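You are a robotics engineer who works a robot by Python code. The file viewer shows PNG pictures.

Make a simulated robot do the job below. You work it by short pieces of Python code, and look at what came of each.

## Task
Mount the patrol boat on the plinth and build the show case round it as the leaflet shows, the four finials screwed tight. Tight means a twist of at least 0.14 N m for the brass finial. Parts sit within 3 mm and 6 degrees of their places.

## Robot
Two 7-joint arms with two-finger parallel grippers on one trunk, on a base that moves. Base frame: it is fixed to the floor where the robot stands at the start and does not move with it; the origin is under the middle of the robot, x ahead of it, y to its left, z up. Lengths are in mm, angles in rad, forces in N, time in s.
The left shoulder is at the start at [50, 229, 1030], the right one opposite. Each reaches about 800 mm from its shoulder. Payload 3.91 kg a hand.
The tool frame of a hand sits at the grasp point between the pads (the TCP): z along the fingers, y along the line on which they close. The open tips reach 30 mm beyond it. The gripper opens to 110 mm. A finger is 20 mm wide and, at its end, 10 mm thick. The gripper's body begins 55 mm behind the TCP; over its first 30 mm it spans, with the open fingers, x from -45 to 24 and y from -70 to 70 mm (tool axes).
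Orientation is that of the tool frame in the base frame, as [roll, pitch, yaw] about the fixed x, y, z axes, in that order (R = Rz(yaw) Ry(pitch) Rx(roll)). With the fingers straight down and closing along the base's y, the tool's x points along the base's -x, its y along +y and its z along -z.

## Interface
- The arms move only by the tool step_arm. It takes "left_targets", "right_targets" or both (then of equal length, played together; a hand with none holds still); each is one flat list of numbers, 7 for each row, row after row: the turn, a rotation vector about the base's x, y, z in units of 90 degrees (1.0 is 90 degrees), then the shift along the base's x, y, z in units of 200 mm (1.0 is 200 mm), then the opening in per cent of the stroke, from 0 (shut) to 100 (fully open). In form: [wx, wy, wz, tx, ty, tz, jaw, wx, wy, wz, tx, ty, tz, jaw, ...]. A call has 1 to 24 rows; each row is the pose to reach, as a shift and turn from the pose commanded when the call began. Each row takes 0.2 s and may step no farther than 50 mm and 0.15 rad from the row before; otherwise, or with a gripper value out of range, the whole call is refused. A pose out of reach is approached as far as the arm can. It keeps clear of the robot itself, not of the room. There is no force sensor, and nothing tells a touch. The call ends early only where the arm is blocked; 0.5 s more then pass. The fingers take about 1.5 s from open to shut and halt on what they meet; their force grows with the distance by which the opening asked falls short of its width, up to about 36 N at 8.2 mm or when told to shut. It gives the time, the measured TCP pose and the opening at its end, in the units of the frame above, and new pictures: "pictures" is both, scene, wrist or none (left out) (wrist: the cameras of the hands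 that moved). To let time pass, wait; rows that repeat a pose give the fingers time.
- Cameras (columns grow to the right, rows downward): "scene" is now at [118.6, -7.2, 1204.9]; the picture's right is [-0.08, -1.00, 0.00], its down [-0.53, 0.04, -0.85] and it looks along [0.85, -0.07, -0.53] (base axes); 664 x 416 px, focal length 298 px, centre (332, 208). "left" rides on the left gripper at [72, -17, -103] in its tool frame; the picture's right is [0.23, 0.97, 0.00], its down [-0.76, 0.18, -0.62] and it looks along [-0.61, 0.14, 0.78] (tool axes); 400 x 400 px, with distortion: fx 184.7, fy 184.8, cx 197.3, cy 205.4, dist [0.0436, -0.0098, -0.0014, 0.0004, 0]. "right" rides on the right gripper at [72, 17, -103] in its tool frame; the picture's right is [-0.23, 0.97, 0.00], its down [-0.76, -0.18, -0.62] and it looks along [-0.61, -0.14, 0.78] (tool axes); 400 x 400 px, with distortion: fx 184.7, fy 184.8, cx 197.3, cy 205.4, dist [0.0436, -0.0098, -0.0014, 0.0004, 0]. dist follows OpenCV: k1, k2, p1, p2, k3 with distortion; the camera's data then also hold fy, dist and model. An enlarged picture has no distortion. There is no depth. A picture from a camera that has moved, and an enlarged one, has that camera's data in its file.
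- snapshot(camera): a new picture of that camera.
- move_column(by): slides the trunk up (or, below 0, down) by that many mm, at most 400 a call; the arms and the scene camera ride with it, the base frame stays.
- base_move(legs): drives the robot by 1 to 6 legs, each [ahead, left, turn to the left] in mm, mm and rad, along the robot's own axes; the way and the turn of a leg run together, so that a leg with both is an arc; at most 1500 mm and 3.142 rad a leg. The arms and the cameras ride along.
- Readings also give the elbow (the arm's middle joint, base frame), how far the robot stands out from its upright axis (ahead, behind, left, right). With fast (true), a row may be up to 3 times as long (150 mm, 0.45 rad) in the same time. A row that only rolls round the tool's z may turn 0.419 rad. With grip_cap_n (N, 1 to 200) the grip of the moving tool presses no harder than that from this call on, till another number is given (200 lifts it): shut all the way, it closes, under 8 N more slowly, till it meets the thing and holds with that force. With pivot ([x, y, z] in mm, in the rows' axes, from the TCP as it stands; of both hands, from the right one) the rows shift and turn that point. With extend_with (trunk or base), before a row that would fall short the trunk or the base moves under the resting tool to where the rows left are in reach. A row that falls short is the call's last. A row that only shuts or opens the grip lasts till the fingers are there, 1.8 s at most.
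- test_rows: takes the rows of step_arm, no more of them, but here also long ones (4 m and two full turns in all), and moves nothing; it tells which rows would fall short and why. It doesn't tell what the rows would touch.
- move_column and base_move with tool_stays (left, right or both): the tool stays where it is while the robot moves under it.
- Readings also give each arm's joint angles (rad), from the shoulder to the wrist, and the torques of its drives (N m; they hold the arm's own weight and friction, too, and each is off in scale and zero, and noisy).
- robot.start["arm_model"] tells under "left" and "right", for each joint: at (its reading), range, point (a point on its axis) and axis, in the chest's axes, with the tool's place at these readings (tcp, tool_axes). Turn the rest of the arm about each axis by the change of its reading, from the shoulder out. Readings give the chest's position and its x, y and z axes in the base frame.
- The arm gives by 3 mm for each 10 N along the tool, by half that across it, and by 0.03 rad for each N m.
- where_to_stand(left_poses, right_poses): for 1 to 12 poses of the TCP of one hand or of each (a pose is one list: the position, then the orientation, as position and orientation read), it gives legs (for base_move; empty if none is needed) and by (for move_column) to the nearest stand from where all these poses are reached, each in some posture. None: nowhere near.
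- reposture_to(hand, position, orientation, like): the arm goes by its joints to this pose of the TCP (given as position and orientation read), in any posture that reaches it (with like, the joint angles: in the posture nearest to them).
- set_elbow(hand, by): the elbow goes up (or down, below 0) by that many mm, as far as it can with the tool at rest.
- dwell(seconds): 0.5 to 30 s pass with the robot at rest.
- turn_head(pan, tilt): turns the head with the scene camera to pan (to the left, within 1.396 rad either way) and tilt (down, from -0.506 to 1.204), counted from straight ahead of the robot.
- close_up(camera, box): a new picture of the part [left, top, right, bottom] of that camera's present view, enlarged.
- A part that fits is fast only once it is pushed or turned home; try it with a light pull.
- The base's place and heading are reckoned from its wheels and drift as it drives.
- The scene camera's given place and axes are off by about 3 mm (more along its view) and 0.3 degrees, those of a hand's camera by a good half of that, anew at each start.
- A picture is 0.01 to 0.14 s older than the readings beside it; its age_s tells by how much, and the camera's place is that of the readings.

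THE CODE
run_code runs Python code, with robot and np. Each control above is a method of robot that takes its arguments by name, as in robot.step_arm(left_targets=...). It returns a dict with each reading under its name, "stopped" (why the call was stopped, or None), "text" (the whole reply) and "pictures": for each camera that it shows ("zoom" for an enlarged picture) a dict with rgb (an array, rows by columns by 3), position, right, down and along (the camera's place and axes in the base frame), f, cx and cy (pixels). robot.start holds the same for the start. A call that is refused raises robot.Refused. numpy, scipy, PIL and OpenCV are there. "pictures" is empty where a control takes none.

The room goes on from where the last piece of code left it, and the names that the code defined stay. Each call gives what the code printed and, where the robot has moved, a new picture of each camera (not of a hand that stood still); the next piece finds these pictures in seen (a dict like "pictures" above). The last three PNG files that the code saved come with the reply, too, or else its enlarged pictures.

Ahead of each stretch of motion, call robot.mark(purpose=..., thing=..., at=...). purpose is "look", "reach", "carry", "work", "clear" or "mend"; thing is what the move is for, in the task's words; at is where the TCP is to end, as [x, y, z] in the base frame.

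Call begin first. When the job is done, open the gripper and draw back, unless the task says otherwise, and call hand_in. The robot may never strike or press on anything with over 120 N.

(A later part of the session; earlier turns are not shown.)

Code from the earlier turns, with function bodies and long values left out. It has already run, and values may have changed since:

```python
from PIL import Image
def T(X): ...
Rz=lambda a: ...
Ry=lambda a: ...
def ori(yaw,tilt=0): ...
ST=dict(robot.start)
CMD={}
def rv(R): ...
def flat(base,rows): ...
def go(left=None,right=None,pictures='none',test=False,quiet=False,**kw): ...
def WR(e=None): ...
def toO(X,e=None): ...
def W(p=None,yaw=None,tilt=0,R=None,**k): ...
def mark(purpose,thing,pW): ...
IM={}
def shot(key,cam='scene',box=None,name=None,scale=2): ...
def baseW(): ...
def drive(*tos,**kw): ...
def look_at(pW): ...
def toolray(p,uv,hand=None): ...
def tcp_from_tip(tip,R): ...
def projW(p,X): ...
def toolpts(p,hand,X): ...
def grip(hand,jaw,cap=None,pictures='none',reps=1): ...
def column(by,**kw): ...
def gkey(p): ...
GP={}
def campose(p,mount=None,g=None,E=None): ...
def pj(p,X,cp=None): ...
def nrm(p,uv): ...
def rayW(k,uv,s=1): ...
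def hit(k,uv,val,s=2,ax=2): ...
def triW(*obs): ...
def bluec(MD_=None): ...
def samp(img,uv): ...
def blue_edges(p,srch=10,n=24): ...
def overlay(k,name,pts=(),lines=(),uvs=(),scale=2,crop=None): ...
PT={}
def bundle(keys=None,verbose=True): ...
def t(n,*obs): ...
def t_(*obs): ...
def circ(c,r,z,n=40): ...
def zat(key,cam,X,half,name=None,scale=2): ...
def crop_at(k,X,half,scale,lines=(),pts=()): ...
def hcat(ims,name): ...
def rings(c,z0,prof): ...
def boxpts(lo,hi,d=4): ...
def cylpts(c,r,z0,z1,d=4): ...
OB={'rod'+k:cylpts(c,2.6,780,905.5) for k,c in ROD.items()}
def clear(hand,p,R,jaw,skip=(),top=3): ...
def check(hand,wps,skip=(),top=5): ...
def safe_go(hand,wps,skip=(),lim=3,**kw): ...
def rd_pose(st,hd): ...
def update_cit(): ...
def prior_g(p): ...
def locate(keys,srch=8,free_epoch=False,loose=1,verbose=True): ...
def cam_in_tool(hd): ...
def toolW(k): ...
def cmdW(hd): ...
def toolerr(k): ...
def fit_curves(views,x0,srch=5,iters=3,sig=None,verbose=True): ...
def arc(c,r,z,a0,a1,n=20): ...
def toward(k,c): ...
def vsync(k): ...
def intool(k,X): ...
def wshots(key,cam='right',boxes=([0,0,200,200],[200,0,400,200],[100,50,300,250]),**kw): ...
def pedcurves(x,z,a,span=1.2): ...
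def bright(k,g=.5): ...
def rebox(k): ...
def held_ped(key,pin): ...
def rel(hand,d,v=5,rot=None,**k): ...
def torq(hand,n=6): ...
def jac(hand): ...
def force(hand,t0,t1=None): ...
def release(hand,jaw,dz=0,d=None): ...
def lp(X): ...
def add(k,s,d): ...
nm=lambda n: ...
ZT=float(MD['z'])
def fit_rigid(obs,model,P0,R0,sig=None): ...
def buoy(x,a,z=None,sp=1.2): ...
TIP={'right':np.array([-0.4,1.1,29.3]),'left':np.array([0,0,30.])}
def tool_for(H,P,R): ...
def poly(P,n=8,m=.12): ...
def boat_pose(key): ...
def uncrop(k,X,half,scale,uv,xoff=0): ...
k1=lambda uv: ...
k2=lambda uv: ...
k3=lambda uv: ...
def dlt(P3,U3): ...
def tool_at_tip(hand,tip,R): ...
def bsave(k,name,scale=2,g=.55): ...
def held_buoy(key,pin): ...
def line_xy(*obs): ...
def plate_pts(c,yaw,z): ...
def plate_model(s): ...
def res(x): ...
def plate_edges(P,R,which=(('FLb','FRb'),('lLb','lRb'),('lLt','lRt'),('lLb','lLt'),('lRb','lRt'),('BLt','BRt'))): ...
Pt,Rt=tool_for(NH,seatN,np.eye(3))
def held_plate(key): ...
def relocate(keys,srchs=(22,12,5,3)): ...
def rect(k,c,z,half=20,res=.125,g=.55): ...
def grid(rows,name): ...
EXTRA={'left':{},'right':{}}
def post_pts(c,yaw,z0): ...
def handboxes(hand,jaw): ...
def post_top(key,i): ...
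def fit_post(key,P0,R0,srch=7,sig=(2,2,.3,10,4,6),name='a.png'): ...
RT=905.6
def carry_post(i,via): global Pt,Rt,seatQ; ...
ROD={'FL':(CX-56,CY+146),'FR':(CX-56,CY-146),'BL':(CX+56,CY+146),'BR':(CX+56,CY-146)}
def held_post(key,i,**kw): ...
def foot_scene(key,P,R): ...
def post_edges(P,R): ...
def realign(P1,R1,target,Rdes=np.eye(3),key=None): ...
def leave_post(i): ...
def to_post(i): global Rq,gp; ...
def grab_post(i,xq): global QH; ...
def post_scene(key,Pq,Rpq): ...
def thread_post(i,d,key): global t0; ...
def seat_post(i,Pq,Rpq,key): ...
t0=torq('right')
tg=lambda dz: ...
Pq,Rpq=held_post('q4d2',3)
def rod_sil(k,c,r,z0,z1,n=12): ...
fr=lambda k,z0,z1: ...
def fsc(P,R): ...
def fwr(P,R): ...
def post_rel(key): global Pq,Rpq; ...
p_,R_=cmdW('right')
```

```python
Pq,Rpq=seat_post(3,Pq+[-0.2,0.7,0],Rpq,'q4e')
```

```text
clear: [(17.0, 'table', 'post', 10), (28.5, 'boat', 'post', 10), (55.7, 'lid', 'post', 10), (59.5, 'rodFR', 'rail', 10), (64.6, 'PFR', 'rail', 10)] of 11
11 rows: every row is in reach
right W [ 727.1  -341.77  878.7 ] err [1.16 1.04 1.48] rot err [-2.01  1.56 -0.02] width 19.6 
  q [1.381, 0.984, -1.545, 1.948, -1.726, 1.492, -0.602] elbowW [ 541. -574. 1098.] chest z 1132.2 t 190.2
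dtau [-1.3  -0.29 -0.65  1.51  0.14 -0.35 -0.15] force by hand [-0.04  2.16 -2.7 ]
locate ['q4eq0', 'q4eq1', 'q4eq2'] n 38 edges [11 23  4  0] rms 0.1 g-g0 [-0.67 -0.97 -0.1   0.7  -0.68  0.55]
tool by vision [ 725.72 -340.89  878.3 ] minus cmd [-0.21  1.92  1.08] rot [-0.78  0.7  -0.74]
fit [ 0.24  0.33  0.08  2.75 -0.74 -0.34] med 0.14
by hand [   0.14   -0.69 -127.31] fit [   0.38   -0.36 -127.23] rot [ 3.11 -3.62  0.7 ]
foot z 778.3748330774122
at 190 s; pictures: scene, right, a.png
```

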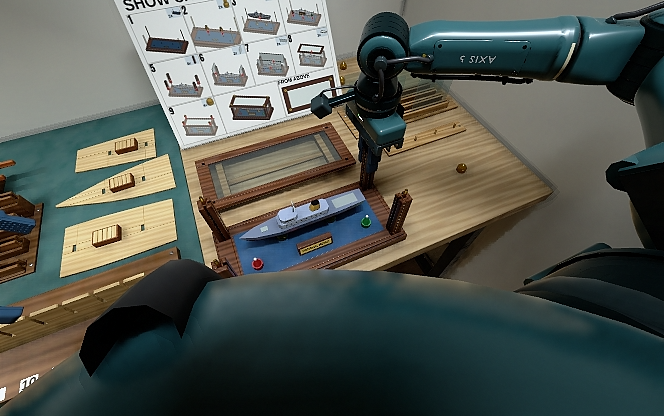

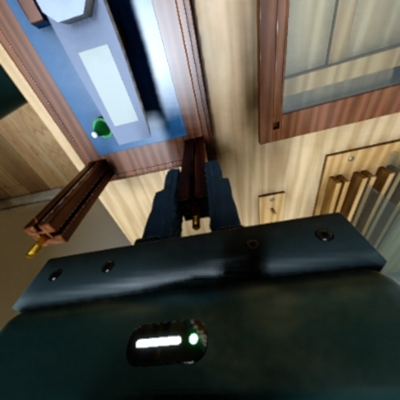

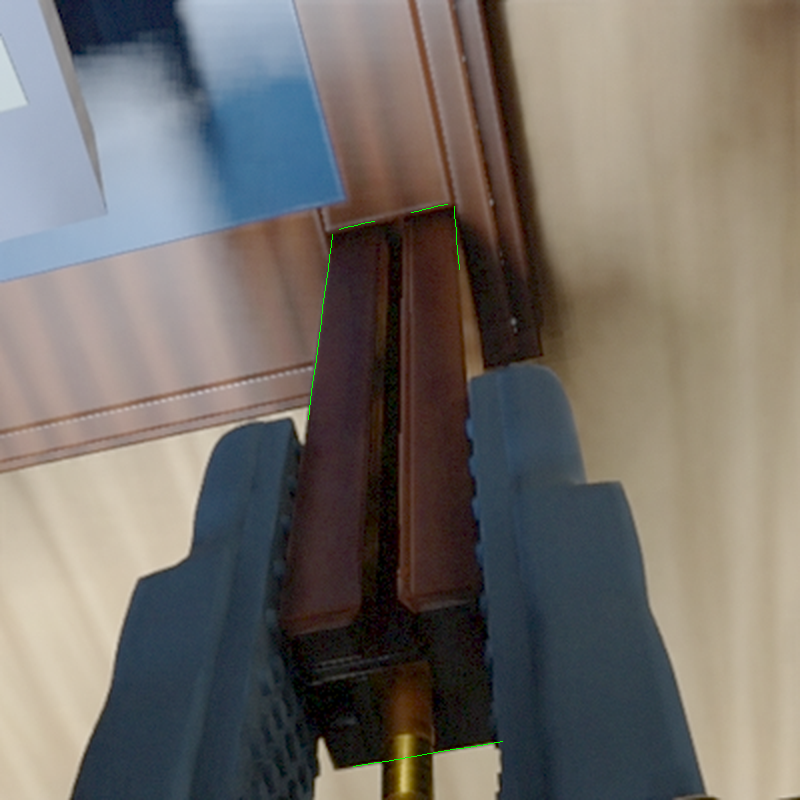

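```python
print(baseW(), {k:v for k,v in ST.items() if 'stand' in k or 'chest' in k})
def vtest(hand,stand,poses,dz=0):
    b=baseW();Rr=Rz(b[2]-stand[2]);rows=[]
    for p,R in poses:
        p2=np.r_[b[:2],0]+Rr@(np.array(p,float)-np.r_[stand[:2],0])-[0,0,dz];rows.append((toO(p2),WR()@Rr@R,30))
    r=robot.test_rows(**{hand+'_targets':flat(CMD[hand],rows)});return r['text']
Rn=ori(-np.pi/2);R0_=ori(0)
for stand in [(320,-135,.3),(335,-130,.3)]:
    print(stand)
    for n,seq in {'s1':[((727,-344,1000),Rn),((922,-490,930),Rn),((922,-490,862),Rn),((922,-490,1000),Rn),((671,-52,1000),R0_),((671,-52,880),R0_)],
      's2':[((727,-344,1000),Rn),((895,-611,930),Rn),((895,-611,862),Rn),((895,-611,1000),Rn),((671,-344,1000),R0_),((671,-344,880),R0_)],
      'l1':[((727,-344,1000),Rn),((979.5,-550,930),Rn),((979.5,-550,862),Rn),((979.5,-550,1000),Rn),((615,-198,1000),Rn),((615,-198,880),Rn)]}.items():
        print(' ',n,vtest('right',stand,seq)[:420])
```

```text
[ 301.83 -105.42    0.  ] {'stands out': [477.0, 295.0, 593.0, 538.0], 'chest position': [312.8, -10.3, 1132.2], 'chest axes': [[0.9584, 0.2856, 0.0002], [-0.2856, 0.9584, 0.0001], [-0.0001, -0.0001, 1.0]]}
(320, -135, 0.3)
  s1 every row is in reach
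  s2 every row is in reach
  l1 right hand would fall short: row 6 (row 6: joint 4 at its end (1 is at the shoulder); short by 70.0 mm and 0.0 rad; another posture of the arm reaches the last pose; with extend_with the robot looks for a place from which the rows are in reach)
(335, -130, 0.3)
  s1 every row is in reach
  s2 right hand would fall short: row 6 (row 6: joint 4 at its end (1 is at the shoulder); short by 111.0 mm and 0.0 rad; another posture of the arm reaches the last pose; with extend_with the robot looks for a place from which the rows are in reach)
  l1 right hand would fall short: row 5, 6 (row 5: joint 4 at its end (1 is at the shoulder); short by 36.0 mm and 0.0 rad; the last pose is in reach with the trunk moved by 50.0 mm; with extend_with the robot looks for a place from which the rows are in reach)
at 190 s; pictures: scene
```

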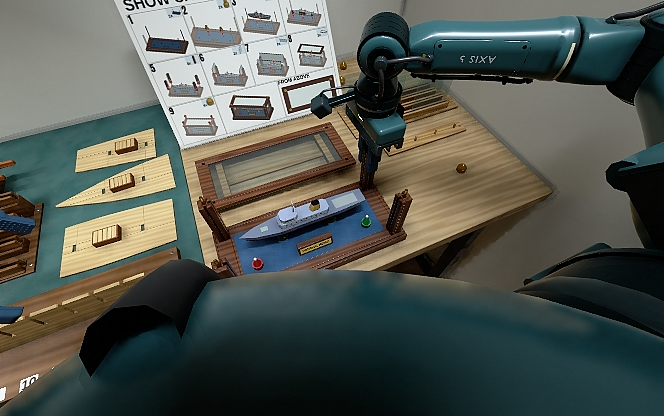

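```python
def seqs(tl=0):
    Rl=ori(-np.pi/2,tl)
    return {'s1':[((727,-344,1000),Rn),((922,-490,930),Rn),((922,-490,862),Rn),((922,-490,1000),Rn),((671,-52,1000),R0_),((671,-52,880),R0_)],
      's2':[((727,-344,1000),Rn),((895,-611,930),Rn),((895,-611,862),Rn),((895,-611,1000),Rn),((780,-480,1000),ori(-.8)),((671,-344,1000),R0_),((671,-344,940),R0_),((671,-344,880),R0_)],
      'l1':[((727,-344,1000),Rl),((979.5,-550,930),Rl),((979.5,-550,862),Rl),((979.5,-550,1000),Rl),((727,-198,1000),Rl),((727,-198,880),Rl)],
      'l2':[((727,-344,1000),Rl),((951.5,-550,930),Rl),((951.5,-550,862),Rl),((951.5,-550,1000),Rl),((727,-250,1000),Rl),((615,-198,1000),Rl),((615,-198,940),Rl),((615,-198,880),Rl)]}
for stand,dz,tl in [((310,-135,.3),0,0),((310,-135,.3),60,0),((305,-135,.27),0,.25),((305,-135,.27),60,.25),((315,-135,.3),60,0),((315,-135,.3),-50,0)]:
    print(stand,dz,tl)
    for n,seq in seqs(tl).items(): print(' ',n,vtest('right',stand,seq,dz)[:190].replace('right hand would fall short:',''))
```

```text
(310, -135, 0.3) 0 0
  s1 every row is in reach
  s2 every row is in reach
  l1 every row is in reach
  l2 every row is in reach
(310, -135, 0.3) 60 0
  s1 every row is in reach
  s2 every row is in reach
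  l1 every row is in reach
  l2 every row is in reach
(305, -135, 0.27) 0 0.25
  s1 every row is in reach
  s2 every row is in reach
  l1 every row is in reach
  l2 every row is in reach
(305, -135, 0.27) 60 0.25
  s1 every row is in reach
  s2 every row is in reach
  l1 every row is in reach
  l2 every row is in reach
(315, -135, 0.3) 60 0
  s1 every row is in reach
  s2 every row is in reach
  l1 every row is in reach
  l2 every row is in reach
(315, -135, 0.3) -50 0
  s1 every row is in reach
  s2 every row is in reach
  l1 every row is in reach
  l2 every row is in reach
at 190 s; pictures: scene
```

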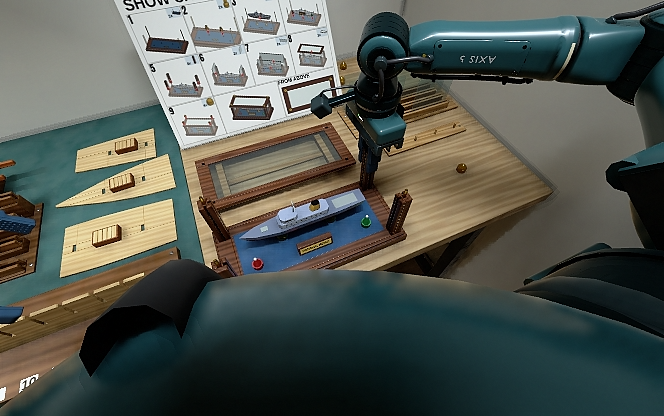

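```python
stand=(312,-126,.3)
for n,seq in seqs(0).items(): print(' ',n,vtest('right',stand,seq,0)[:190])
leave_post(3);OB.pop('postrack',None)
p_,R_=cmdW('right');mark('reach','short end pane',[922,-490,862])
safe_go('right',[W(p_+[0,0,88],R=R_,v=32,rnd=14),W([850,-440,965],R=Rn,jaw=18)],lim=2)
drive(stand,tool_stays='both')
```

```text
s1 every row is in reach
  s2 every row is in reach
  l1 every row is in reach
  l2 every row is in reach
right W [ 727.45 -340.93  878.8 ] err [ 1.51  1.88 -0.22] rot err [-2.01  0.56 -0.01] width 33.4 
  q [1.379, 0.983, -1.545, 1.948, -1.726, 1.492, -0.6] elbowW [ 541. -574. 1098.] chest z 1132.1 t 190.9
clear: [(6.4, 'PBR', 'tip-', 1), (13.8, 'rodBR', 'tip-', 2), (35.6, 'boat', 'tip-', 0), (63.0, 'rodFR', 'rail', 0), (66.5, 'PFR', 'fing-', 0)] of 8
8 rows: every row is in reach
right W [ 849.78 -439.73  964.7 ] err [-0.22  0.27 -0.3 ] rot err [-3.   -3.6   2.01] width 18.0 
  q [1.531, 0.866, -1.431, 1.319, -1.627, 1.67, -1.121] elbowW [ 576. -551. 1128.] chest z 1132.2 t 193.3
stopped None baseW [ 316.48 -123.62    0.31] epoch 5
left W [674.68 165.98 960.3 ] err [0. 0. 0.] rot err [0. 0. 0.] width 108.2 
  q [1.482, 0.97, -1.503, 1.794, 2.053, -1.288, -1.124] elbowW [ 405.  400. 1117.] chest z 1132.0 t 196.3
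right W [ 854.06 -433.7   965.5 ] err [0. 0. 0.] rot err [0. 0. 0.] width 18.0 
  q [1.47, 1.389, -1.384, 1.689, -1.58, 1.656, -0.981] elbowW [ 595. -589. 1128.] chest z 1132.0 t 196.3
at 196 s; pictures: scene, right, left
```

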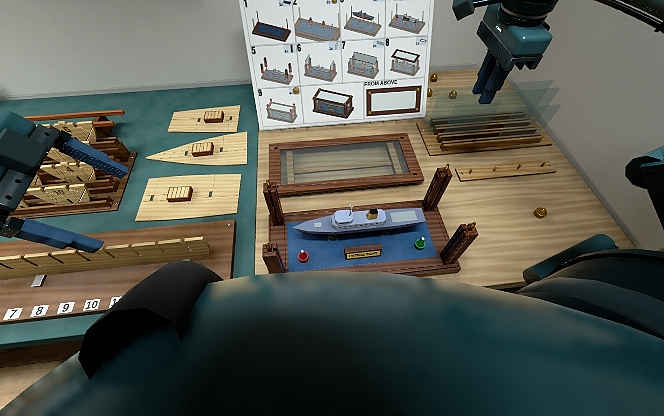

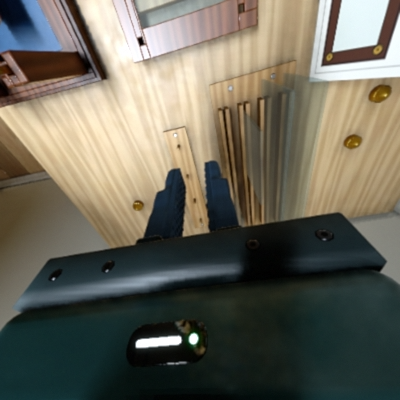

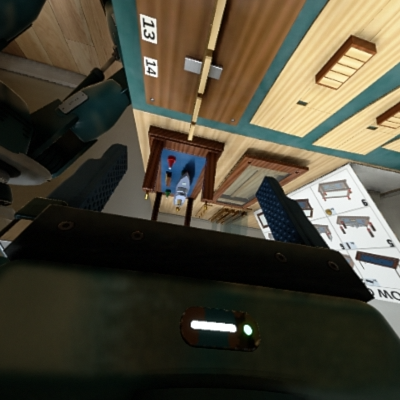

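```python
shot('r5full');shot('r5s',box=[250,150,480,294]);shot('r5lf',cam='left');shot('r5l',cam='left',box=[130,115,240,225]);shot('r5rf',cam='right');shot('r5r',cam='right',box=[0,0,130,130])
relocate(['r5full'],srchs=(14,8,4,3))
relocate(['r5s','r5l','r5r'],srchs=(12,6,3))
C=bluec()
def plin(k):
    L=[np.linspace(C[i],C[(i+1)%4],8) for i in range(4)]+[np.linspace([*ROD[n],886],[*ROD[n],RT],3) for n in ROD]
    return L
overlay(bright('r5s'),'a.png',lines=plin(0),pts=[PT[n] for n in('hFL','hFR','hBL','hBR')]);IM.pop('_b')
overlay(bright('r5l'),'b.png',lines=plin(0));IM.pop('_b');print(PT.keys())
```

```text
relocate [-0.29 -1.61  9.66] {'r5full': [24, 12, 12, 12]} rms 0.89 g [-0.    0.26  0.39 -1.26 -0.1   0.14] baseW [ 317.22 -122.16    0.3 ]
relocate [ 0.43  0.67 -0.65] {'r5s': [24, 12, 5, 12], 'r5l': [22, 5, 22, 11], 'r5r': [0, 2, 3, 0]} rms 0.4 g [-0.24  0.18 -0.2  -0.56 -0.72 -0.03  0.06  0.07  0.1  -0.13  0.15 -0.03 -0.08  0.02  0.59 -0.22 -0.69 -0.01] baseW [ 316.61 -122.67    0.3 ]
dict_keys(['hBL', 'hBR', 'hFL', 'hFR', 'pA', 'pB', 'pL', 'pR', 's1', 's2', 's3', 'B_bow', 'B_pad_aft_near', 'B_pad_fwd_far', 'B_mast_foot', 'B_funnel', 'B_hatch_aft_far', 'B_pad_fwd_near', 'B_pad_aft_far', 'B_win1', 'B_mast_top', 'B_hatch_fwd_near', 'B_hatch_fwd_far', 'B_win8', 'B_hatch_aft_near'])
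at 196 s; pictures: a.png, b.png
```

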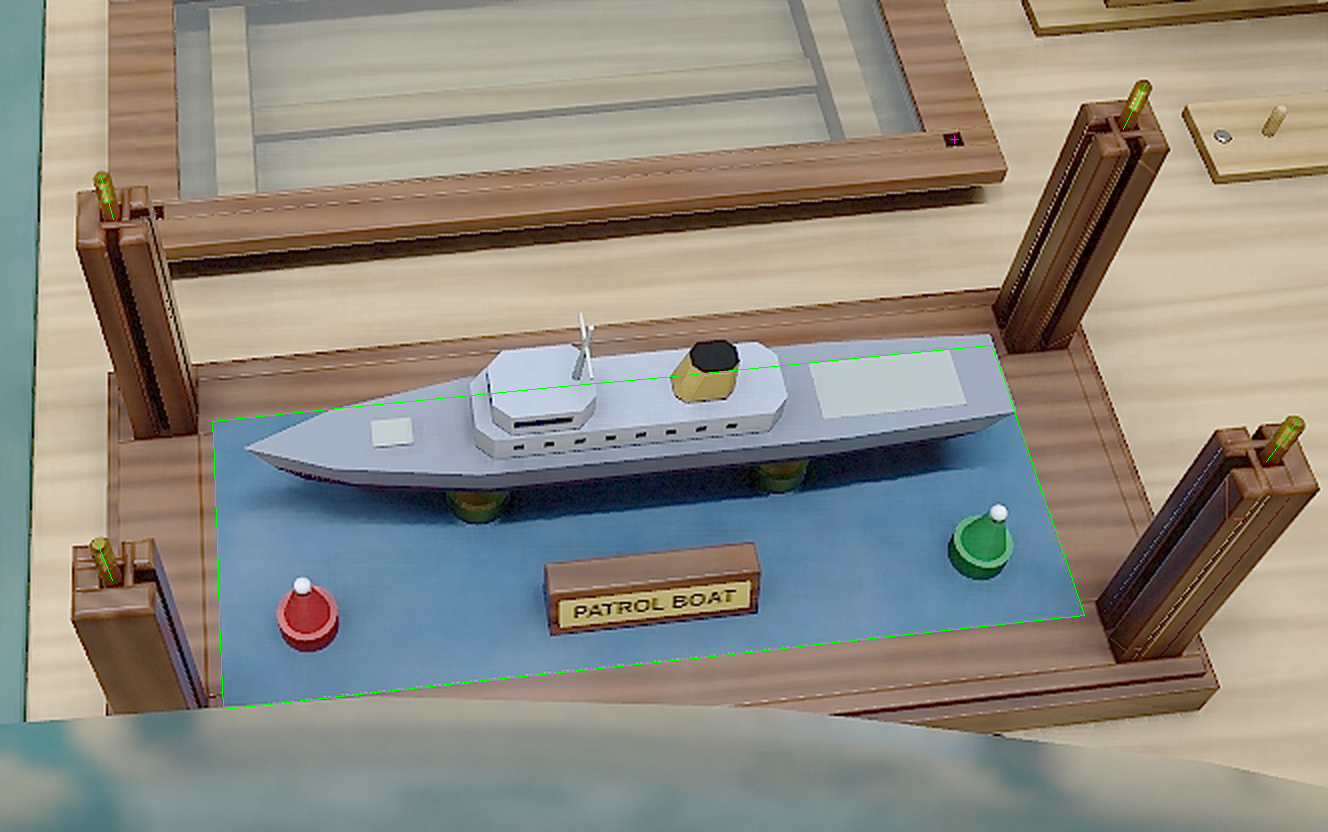

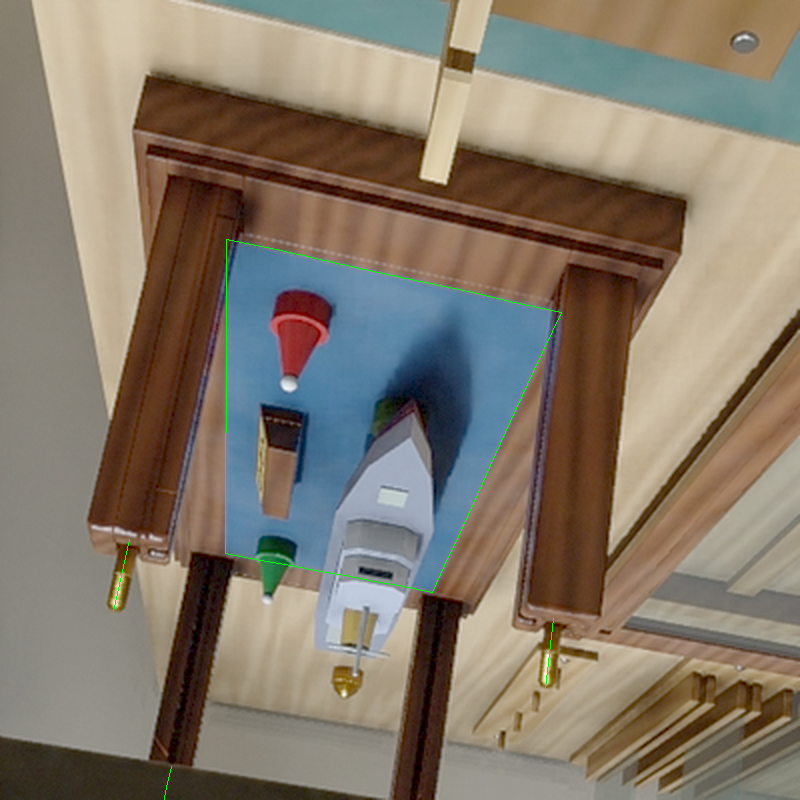

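```python
shot('pn_s',box=[410,65,580,171]);shot('pn_w',cam='right',box=[190,70,330,240])
PAN={'short2':[895,-611.5,50.5],'short1':[922,-490,50.5],'long2':[951.5,-550.5,140.5],'long1':[979.5,-550.5,140.5]}
def pane_lines(c,R,hl,h=103,y=0):
    V=np.array([[y,hl,0],[y,-hl,0],[y,-hl,h],[y,hl,h]]);return [c+l@R.T for l in poly(V,n=10,m=.04)]
L=sum([pane_lines(np.array([v[0],v[1],766.]),np.eye(3),v[2]) for v in PAN.values()],[])
bsave('pn_s','a.png',g=.8);overlay('pn_s','b.png',lines=L);overlay('pn_w','c.png',lines=L)
```

```text
at 196 s; pictures: a.png, b.png, c.png
```

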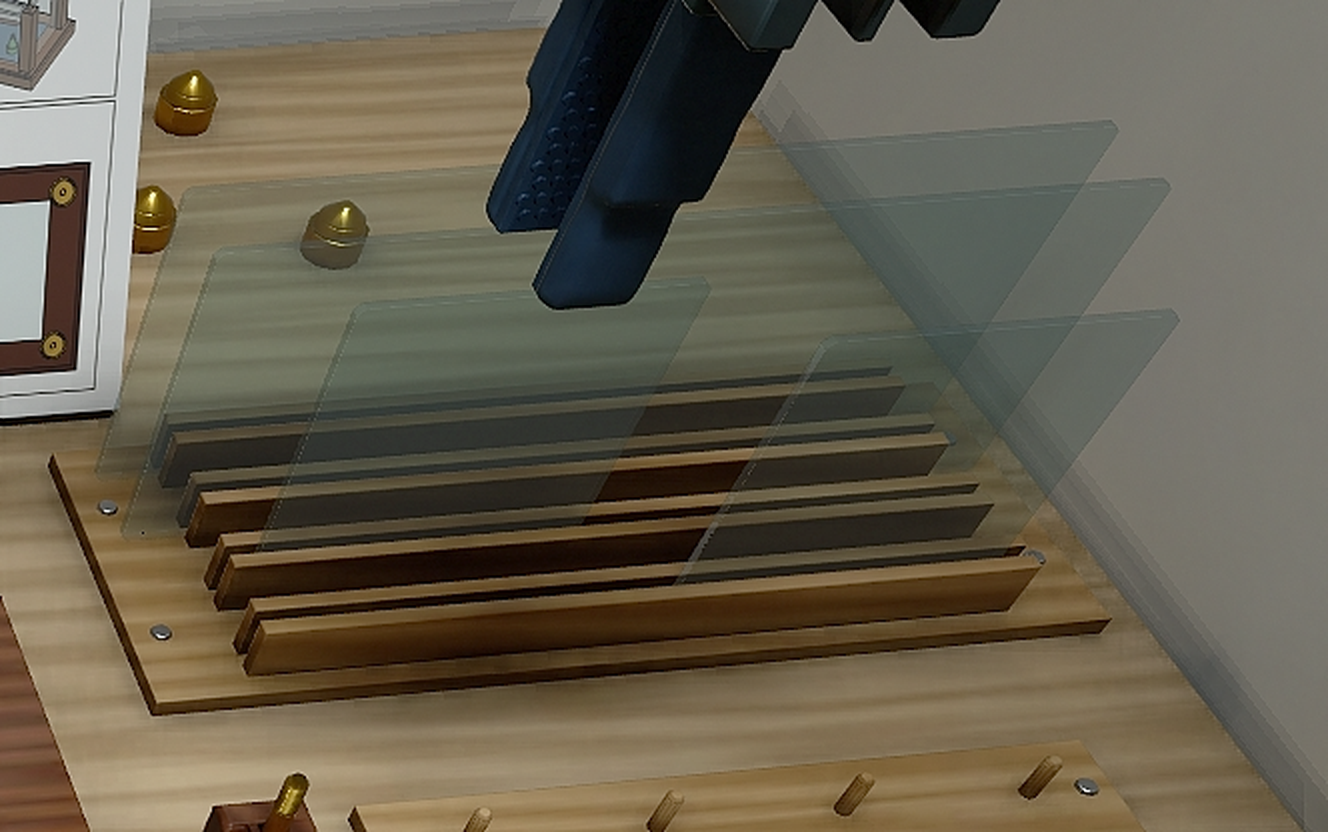

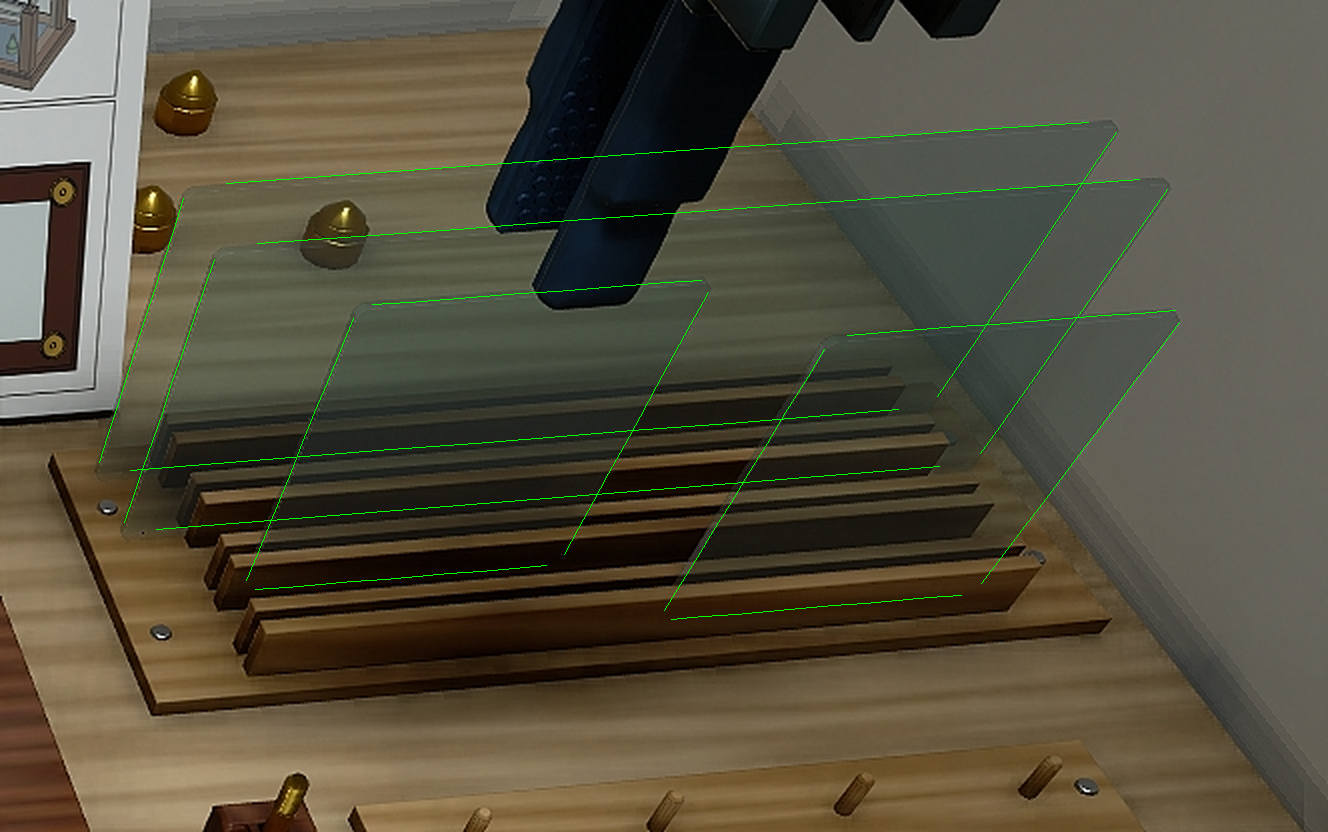

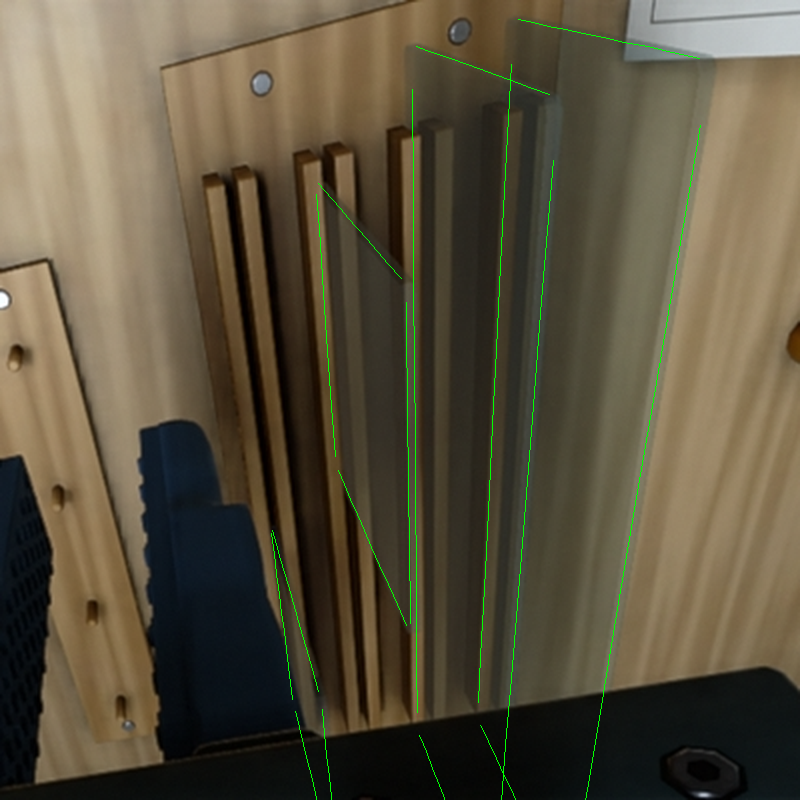

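```python
print(handboxes('right',12))
# silhouette fit of panes
def pane_sil(k,c,R,hl,h=103,th=1.5,which='LTR',z0=22,n=12):
    """silhouette edges (ends and top/bottom) of a pane seen from picture k; c = bottom centre; pane x = normal, y = length"""
    o=(campose(IM[k])[0]-c)@R;sx=np.sign(o[0]);L=[]
    for w in which:
        if w in 'LR':
            s=1 if w=='L' else -1;x=(-sx if s*o[1]>hl else sx)*th
            x=-x*(-1) if False else x
            L.append(np.linspace([x,s*hl,z0],[x,s*hl,h-6],n))
        if w=='T': L.append(np.linspace([-sx*th,hl-6,h],[-sx*th,-hl+6,h],n))
        if w=='B': L.append(np.linspace([sx*th,hl-6,0],[sx*th,-hl+6,0],n))
    return [c+l@R.T for l in L]
for n in ['short1','short2','long2','long1']:
    v=PAN[n];f=lambda k,w:(lambda x:pane_sil(k,np.array([x[0],x[1],766.]),Ry(x[4]/1000),x[2],x[3],which=w))
    x=fit_curves([('pn_s',f('pn_s','LTR'))]+([('pn_w',f('pn_w','LT'))] if n!='short2' else []),[v[0]+1,v[1],v[2],103,0],srch=5,sig=[1,3,2,2,20])
    print(n,x)
```

```text
{'tip+': (array([-10.4,   7.1,   9.3]), array([ 9.6, 17.1, 29.3])), 'fing+': (array([-11.4,   7.1, -55.7]), array([10.6, 26.1,  9.3])), 'car+': (array([-12.4,   7.1, -66.7]), array([ 11.6,  29.1, -50.7])), 'tip-': (array([-10.4, -14.9,   9.3]), array([ 9.6, -4.9, 29.3])), 'fing-': (array([-11.4, -23.9, -55.7]), array([10.6, -4.9,  9.3])), 'car-': (array([-12.4, -26.9, -66.7]), array([ 11.6,  -4.9, -50.7])), 'rail': (array([-24.4, -54.9, -72.7]), array([ 23.6,  57.1, -55.7])), 'body': (array([ -26.4,  -59.9, -106.7]), array([ 25.6,  62.1, -72.7])), 'block': (array([ -46.4,  -28.9, -115.7]), array([-24.4,  31.1, -74.7])), 'flange': (array([ -37.4,  -35.9, -160.7]), array([  36.6,   38.1, -106.7])), 'wrist': (array([ -48.4,  -46.9, -240.7]), array([  47.6,   49.1, -160.7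])), 'cam': (array([  73.6,    0.1, -135.7]), array([103.6,  40.1, -92.7])), 'brack': (array([  29.6,   -4.4, -145.7]), array([  69.6,   25.6, -112.7])), 'cam2': (array([  58.6,    0.1, -135.7]), array([  73.6,   40.1, -101.7]))}
fit [ 923.01 -490.77   50.38  101.73    8.88] med 0.21
short1 [ 923.01 -490.77   50.38  101.73    8.88]
fit [ 895.83 -610.97   50.25  101.86   -1.23] med 0.06
short2 [ 895.83 -610.97   50.25  101.86   -1.23]
fit [ 952.21 -550.62  140.31  101.84   -5.24] med 0.12
long2 [ 952.21 -550.62  140.31  101.84   -5.24]
fit [ 980.51 -550.73  140.59  101.36   -0.76] med 0.09
long1 [ 980.51 -550.73  140.59  101.36   -0.76]
at 196 s; pictures: none, as the robot has not moved
```

```python
PAN={'short2':[895.8,-611,50.3],'short1':[923.9,-490.7,50.3],'long2':[951.9,-550.6,140.4],'long1':[980.2,-550.7,140.4]};PH=102.;PZ=766.
for n,v in PAN.items(): OB[n]=boxpts([v[0]-1.5,v[1]-v[2],PZ],[v[0]+1.5,v[1]+v[2],PZ+PH],3)
GD=19.5
def to_pane(n,pre=[],jaw=15):
    v=PAN[n];gp=tool_at_tip('right',[v[0],v[1],PZ+PH-GD],Rn);mark('reach',('short end' if 's' in n else 'long side')+' pane',gp)
    safe_go('right',pre+[W(gp+[0,0,30],R=Rn,jaw=jaw,v=30)],lim=2)
    k=n+'a';shot(k+'full',cam='right');GP[gkey(IM[k+'full'])]=prior_g(IM[k+'full'])[0];toolerr(k+'full');shot(k,cam='right',box=[125,60,275,210])
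    c=np.array([v[0],v[1],PZ]);overlay(bright(k,.7),'a.png',lines=pane_lines(c,np.eye(3),v[2],PH,1.5)[2:]+pane_lines(c,np.eye(3),v[2],PH,-1.5)[2:]);IM.pop('_b');bsave(k,'b.png',g=.7)
to_pane('short1',[W([915,-483,935],R=Rn,rnd=20)])
```

```text
clear: [(12.5, 'short1', 'tip-', 3), (13.4, 'long2', 'tip+', 3), (38.0, 'long1', 'tip+', 3), (61.5, 'short2', 'tip-', 3), (95.5, 'slots', 'tip+', 3)] of 4
4 rows: every row is in reach
right W [ 922.56 -490.77  907.  ] err [-0.24 -0.47 -0.8 ] rot err [ 4.01  2.58 -5.99] width 14.9 
  q [1.377, 1.223, -1.412, 1.225, -1.62, 1.529, -1.271] elbowW [ 630. -559. 1112.] chest z 1132.0 t 197.7
tool by vision [ 922.97 -491.18  907.27] minus cmd [ 0.17 -0.88 -0.53] rot [ 4.44  2.56 -6.13]
at 198 s; pictures: scene, right, a.png, b.png
```

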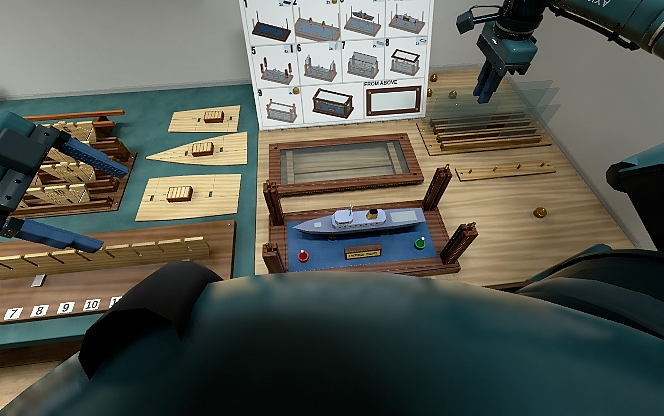

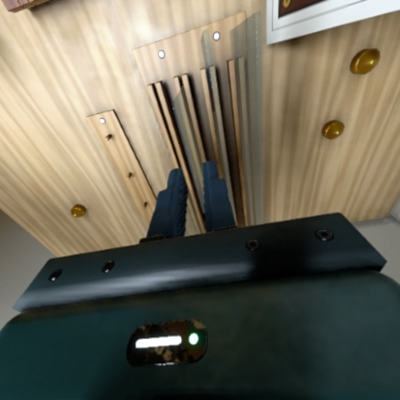

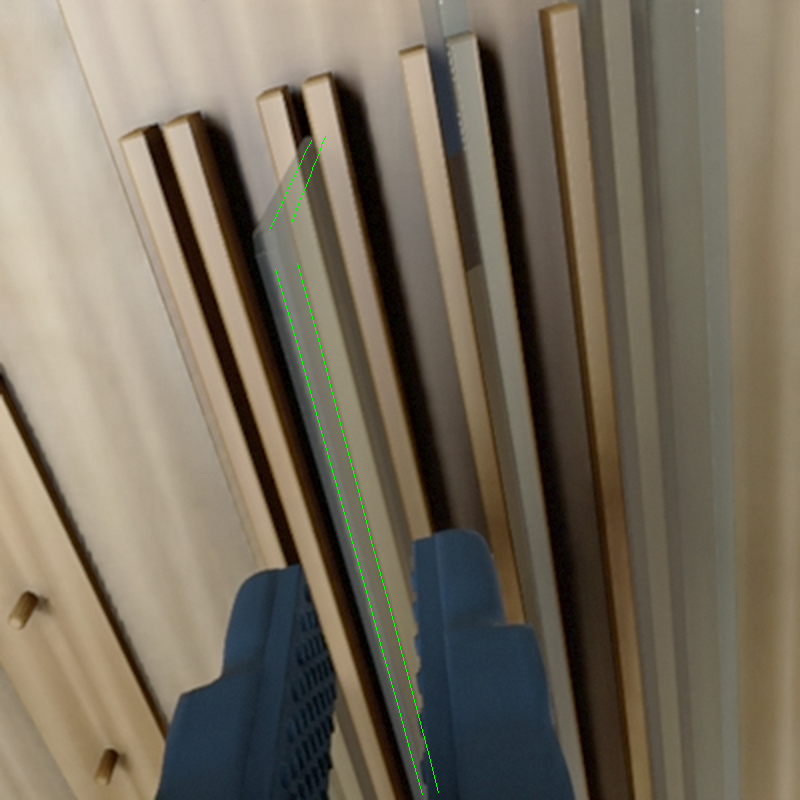

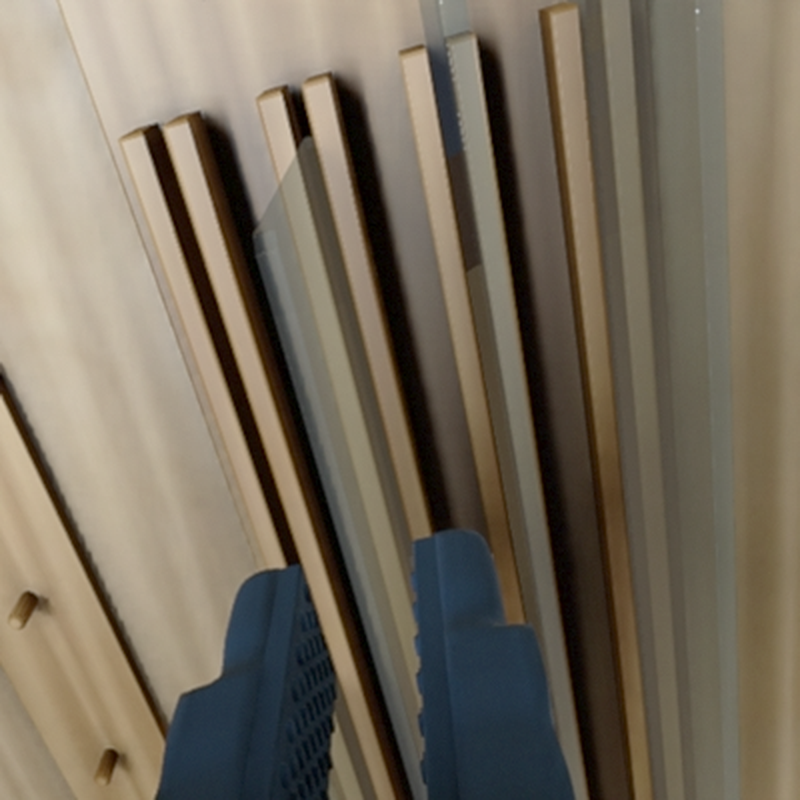

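```python
def pane_top_fit(n,k,srch=10):
    v=PAN[n];hl=v[2]
    def f(x):
        L=[np.linspace([x[0]-1.5+x[2]/1000*(-min(hl-6,60)),x[1]+min(hl-6,60),PZ+PH],[x[0]-1.5,x[1]+0,PZ+PH],16)]
        if hl<60: L.append(np.linspace([x[0]-1.5,x[1]+hl,PZ+PH-5],[x[0]-1.5,x[1]+hl,PZ+PH-45],10))
        return L
    x=fit_curves([(k,f)],[v[0]-1,v[1],0],srch=srch,sig=[3,1,5]);overlay(bright(k,.7),'a.png',lines=f(x));IM.pop('_b');return x
x=pane_top_fit('short1','short1a')
def grab_pane(n,x,cap=40):
    vsync(n+'afull');PAN[n][0]=x[0]
    go(right=[W(tool_at_tip('right',[x[0],PAN[n][1],PZ+PH-GD],Rn),R=Rn,v=12,jaw=11)])
    grip('right',0,cap=cap)
    k=n+'b';shot(k+'full',cam='right');GP[gkey(IM[k+'full'])]=prior_g(IM[k+'full'])[0];toolerr(k+'full');shot(k,cam='right',box=[100,0,300,200]);bsave(k,'b.png',g=.7)
assert abs(x[0]-922.3)<1.2
grab_pane('short1',x,cap=30)
```

```text
fit [ 921.9  -490.38    1.08] med 0.06
right W [ 918.27 -490.09  876.9 ] err [-2.53  0.21 -0.9 ] rot err [-4.  -0.6  3. ] width 11.4 
  q [1.318, 1.227, -1.426, 1.241, -1.625, 1.456, -1.265] elbowW [ 628. -563. 1104.] chest z 1132.0 t 199.0
right W [ 918.84 -489.94  876.9 ] err [-1.96  0.36 -0.9 ] rot err [-3.99 -5.6   4.01] width 1.8 
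  q [1.318, 1.229, -1.426, 1.244, -1.625, 1.45, -1.264] elbowW [ 628. -563. 1104.] chest z 1132.0 t 199.7
tool by vision [ 918.47 -489.83  877.06] minus cmd [-2.33  0.47 -0.74] rot [-3.2  -5.68  3.2 ]
at 200 s; pictures: scene, right, a.png, b.png
```

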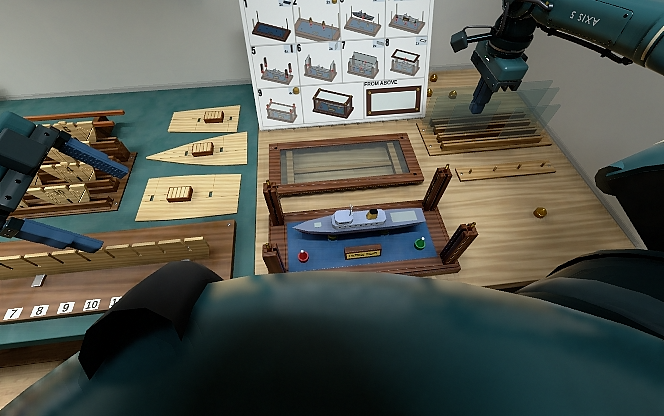

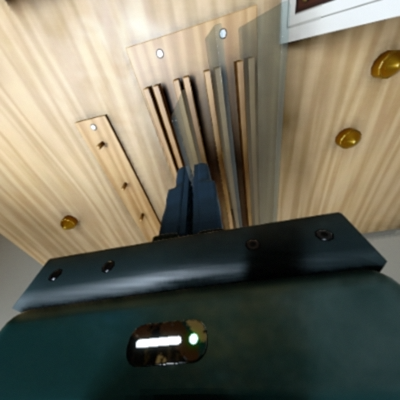

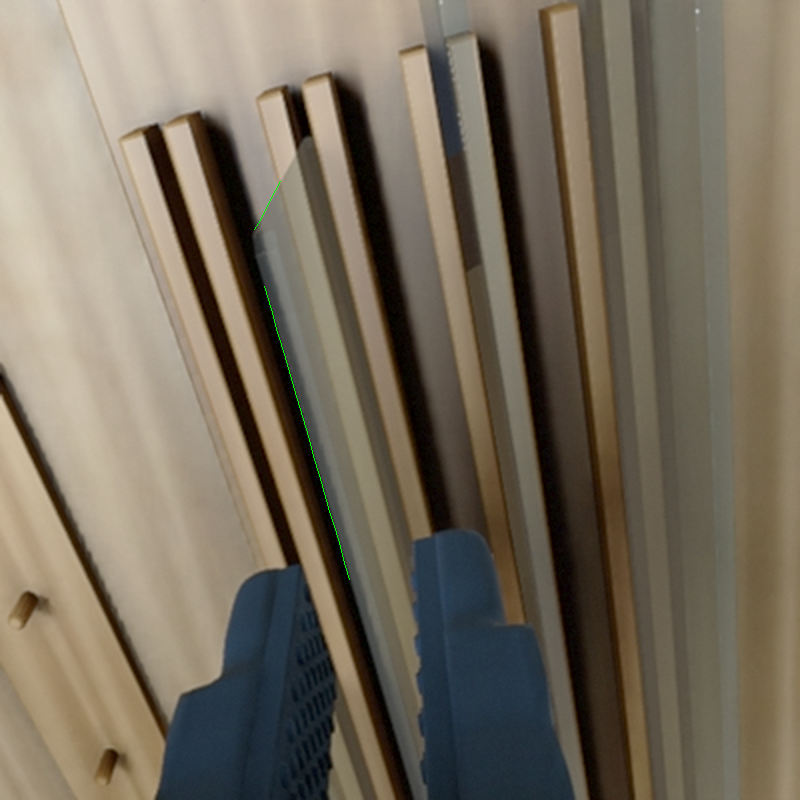

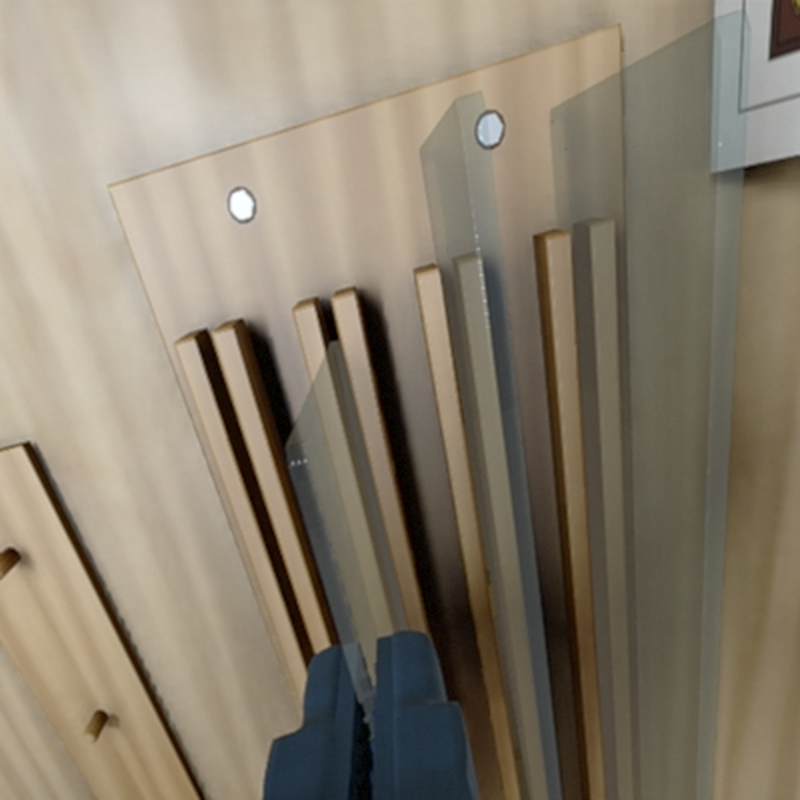

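```python
def pane_inhand(n):
    """pane frame: origin bottom centre, x normal, y length, z up; in the rack R=I"""
    P_,R_=toolW(n+'bfull');v=PAN[n];c=R_.T@(np.array([v[0],v[1],PZ])-P_);c[1]=TIP['right'][1]
    up=R_.T@[0,0,1.];up[1]=0;up/=np.linalg.norm(up);nx=np.array([0,1.,0]);Rh=np.c_[nx,np.cross(up,nx),up]
    return c,Rh
def carry_pane(n,place,Rpl,via,hz=912):
    global HP,PL,RPL,Pt,Rt,HL
    HP=pane_inhand(n);HL=PAN[n][2];PL=np.array(place,float);RPL=Rpl;print('in hand',HP[0],HP[1][:,2]);OB.pop(n,None)
    EXTRA['right']={'pane':(HP[0]+[-HL,-1.5,-PH],HP[0]+[HL,1.5,0])}
    Pt,Rt=tool_for(HP,PL,RPL);p_,R_=cmdW('right');mark('carry',('short end' if 's' in n else 'long side')+' pane',Pt)
    safe_go('right',[W(p_+[0,0,24],R=R_,v=11,rnd=0)]+via(p_,R_)+[W(Pt+[0,0,hz-ZT+14],R=Rt,v=34,rnd=10),W(Pt+[0,0,hz-ZT],R=Rt,v=12)],skip=('slots','rack','table'),lim=2)
carry_pane('short1',[671,-52,ZT],Rz(np.pi/2),lambda p,R:[W(p+[-8,4,110],R=R,v=32,rnd=30),W([800,-380,1040],R=ori(-1.0),v=38)])
```

```text
in hand [ -0.53   1.1  111.08] [-0.  0. -1.]
clear: [(6.2, 'rodFL', 'pane', 21), (6.5, 'rodBL', 'pane', 21), (8.7, 'table', 'pane', 0), (9.8, 'long2', 'fing+', 0), (28.6, 'short2', 'pane', 4)] of 22
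22 rows: every row is in reach
right W [ 669.74  -53.64 1023.  ] err [-0.38 -0.54 -0.08] rot err [ 3.6  -4.79  1.41] width 1.8 
  q [1.676, 0.417, -1.405, 1.977, -1.407, 1.721, -1.265] elbowW [ 740. -343. 1165.] chest z 1131.2 t 204.6
at 205 s; pictures: scene, right
```

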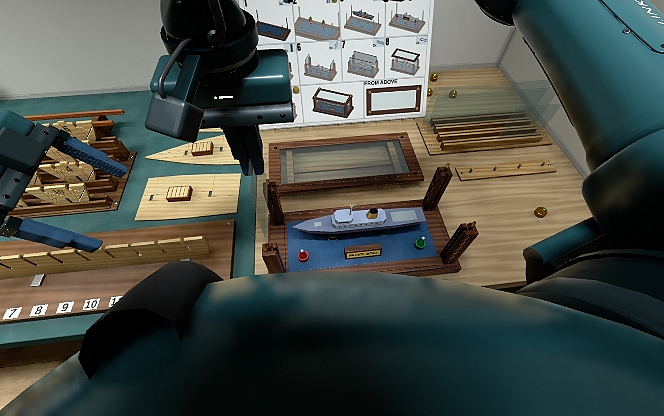

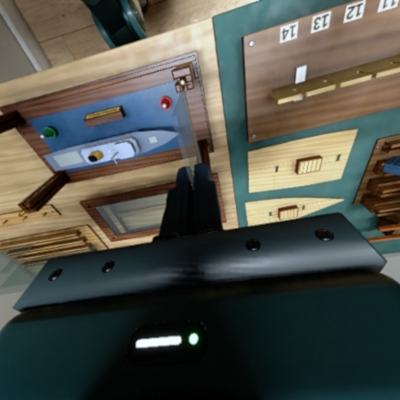

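```python
SB=[250,150,480,294]
def pane_views(key,boxes=([20,50,200,200],[130,40,250,190])):
    shot(key+'full',cam='right');ks=[]
    for i,b in enumerate(boxes): shot(key+'q%d'%i,cam='right',box=b);ks.append(key+'q%d'%i)
    locate(ks);toolerr(key+'full');P_,R_=toolW(key+'full');P=P_+R_@HP[0];R=R_@HP[1]
    print('pane by hand',P-PL,'rot',rv(R@RPL.T)*1000,'ends',[(P+R@[0,s*HL,0]-PL-RPL@[0,s*HL,0]).round(2) for s in(1,-1)]);return P,R
Pp,Rp=pane_views('s1c')
def both(P,R): return pane_lines(P,R,HL,PH,1.5)+pane_lines(P,R,HL,PH,-1.5)
shot('s1cs0',box=SB);zat('s1cs','scene',Pp+[0,0,-5],50);locate(['s1cs0','s1cs'])
shot('s1cl',cam='left',box=[130,150,240,240])
ims=[]
for k in('s1cq1','s1cs'):
    overlay(bright(k,.7),k+'o.png',lines=both(Pp,Rp));IM.pop('_b');bsave(k,k+'.png',g=.7)
hcat([Image.open('s1cq1o.png'),Image.open('s1cq1.png')],'a.png');hcat([Image.open('s1cso.png').crop((350,0,1000,832)),Image.open('s1cs.png').crop((350,0,1000,832))],'b.png');bsave('s1cl','c.png')
```

```text
locate ['s1cq0', 's1cq1'] n 93 edges [33  8 36 16] rms 0.15 g-g0 [ 0.46 -0.67  0.21  1.   -0.05  1.11]
tool by vision [ 669.69  -53.73 1022.28] minus cmd [-0.42 -0.63 -0.79] rot [ 3.78 -3.23  0.59]
pane by hand [ -0.06  -0.21 126.86] rot [ 3.78 -3.23  0.59] ends [array([ -0.06,  -0.24, 126.7 ]), array([ -0.06,  -0.18, 127.02])]
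locate ['s1cs0', 's1cs'] n 63 edges [21 12  9 21] rms 0.43 g-g0 [-0.06  0.06  0.62 -0.19 -0.73  0.2 ]
at 205 s; pictures: a.png, b.png, c.png
```

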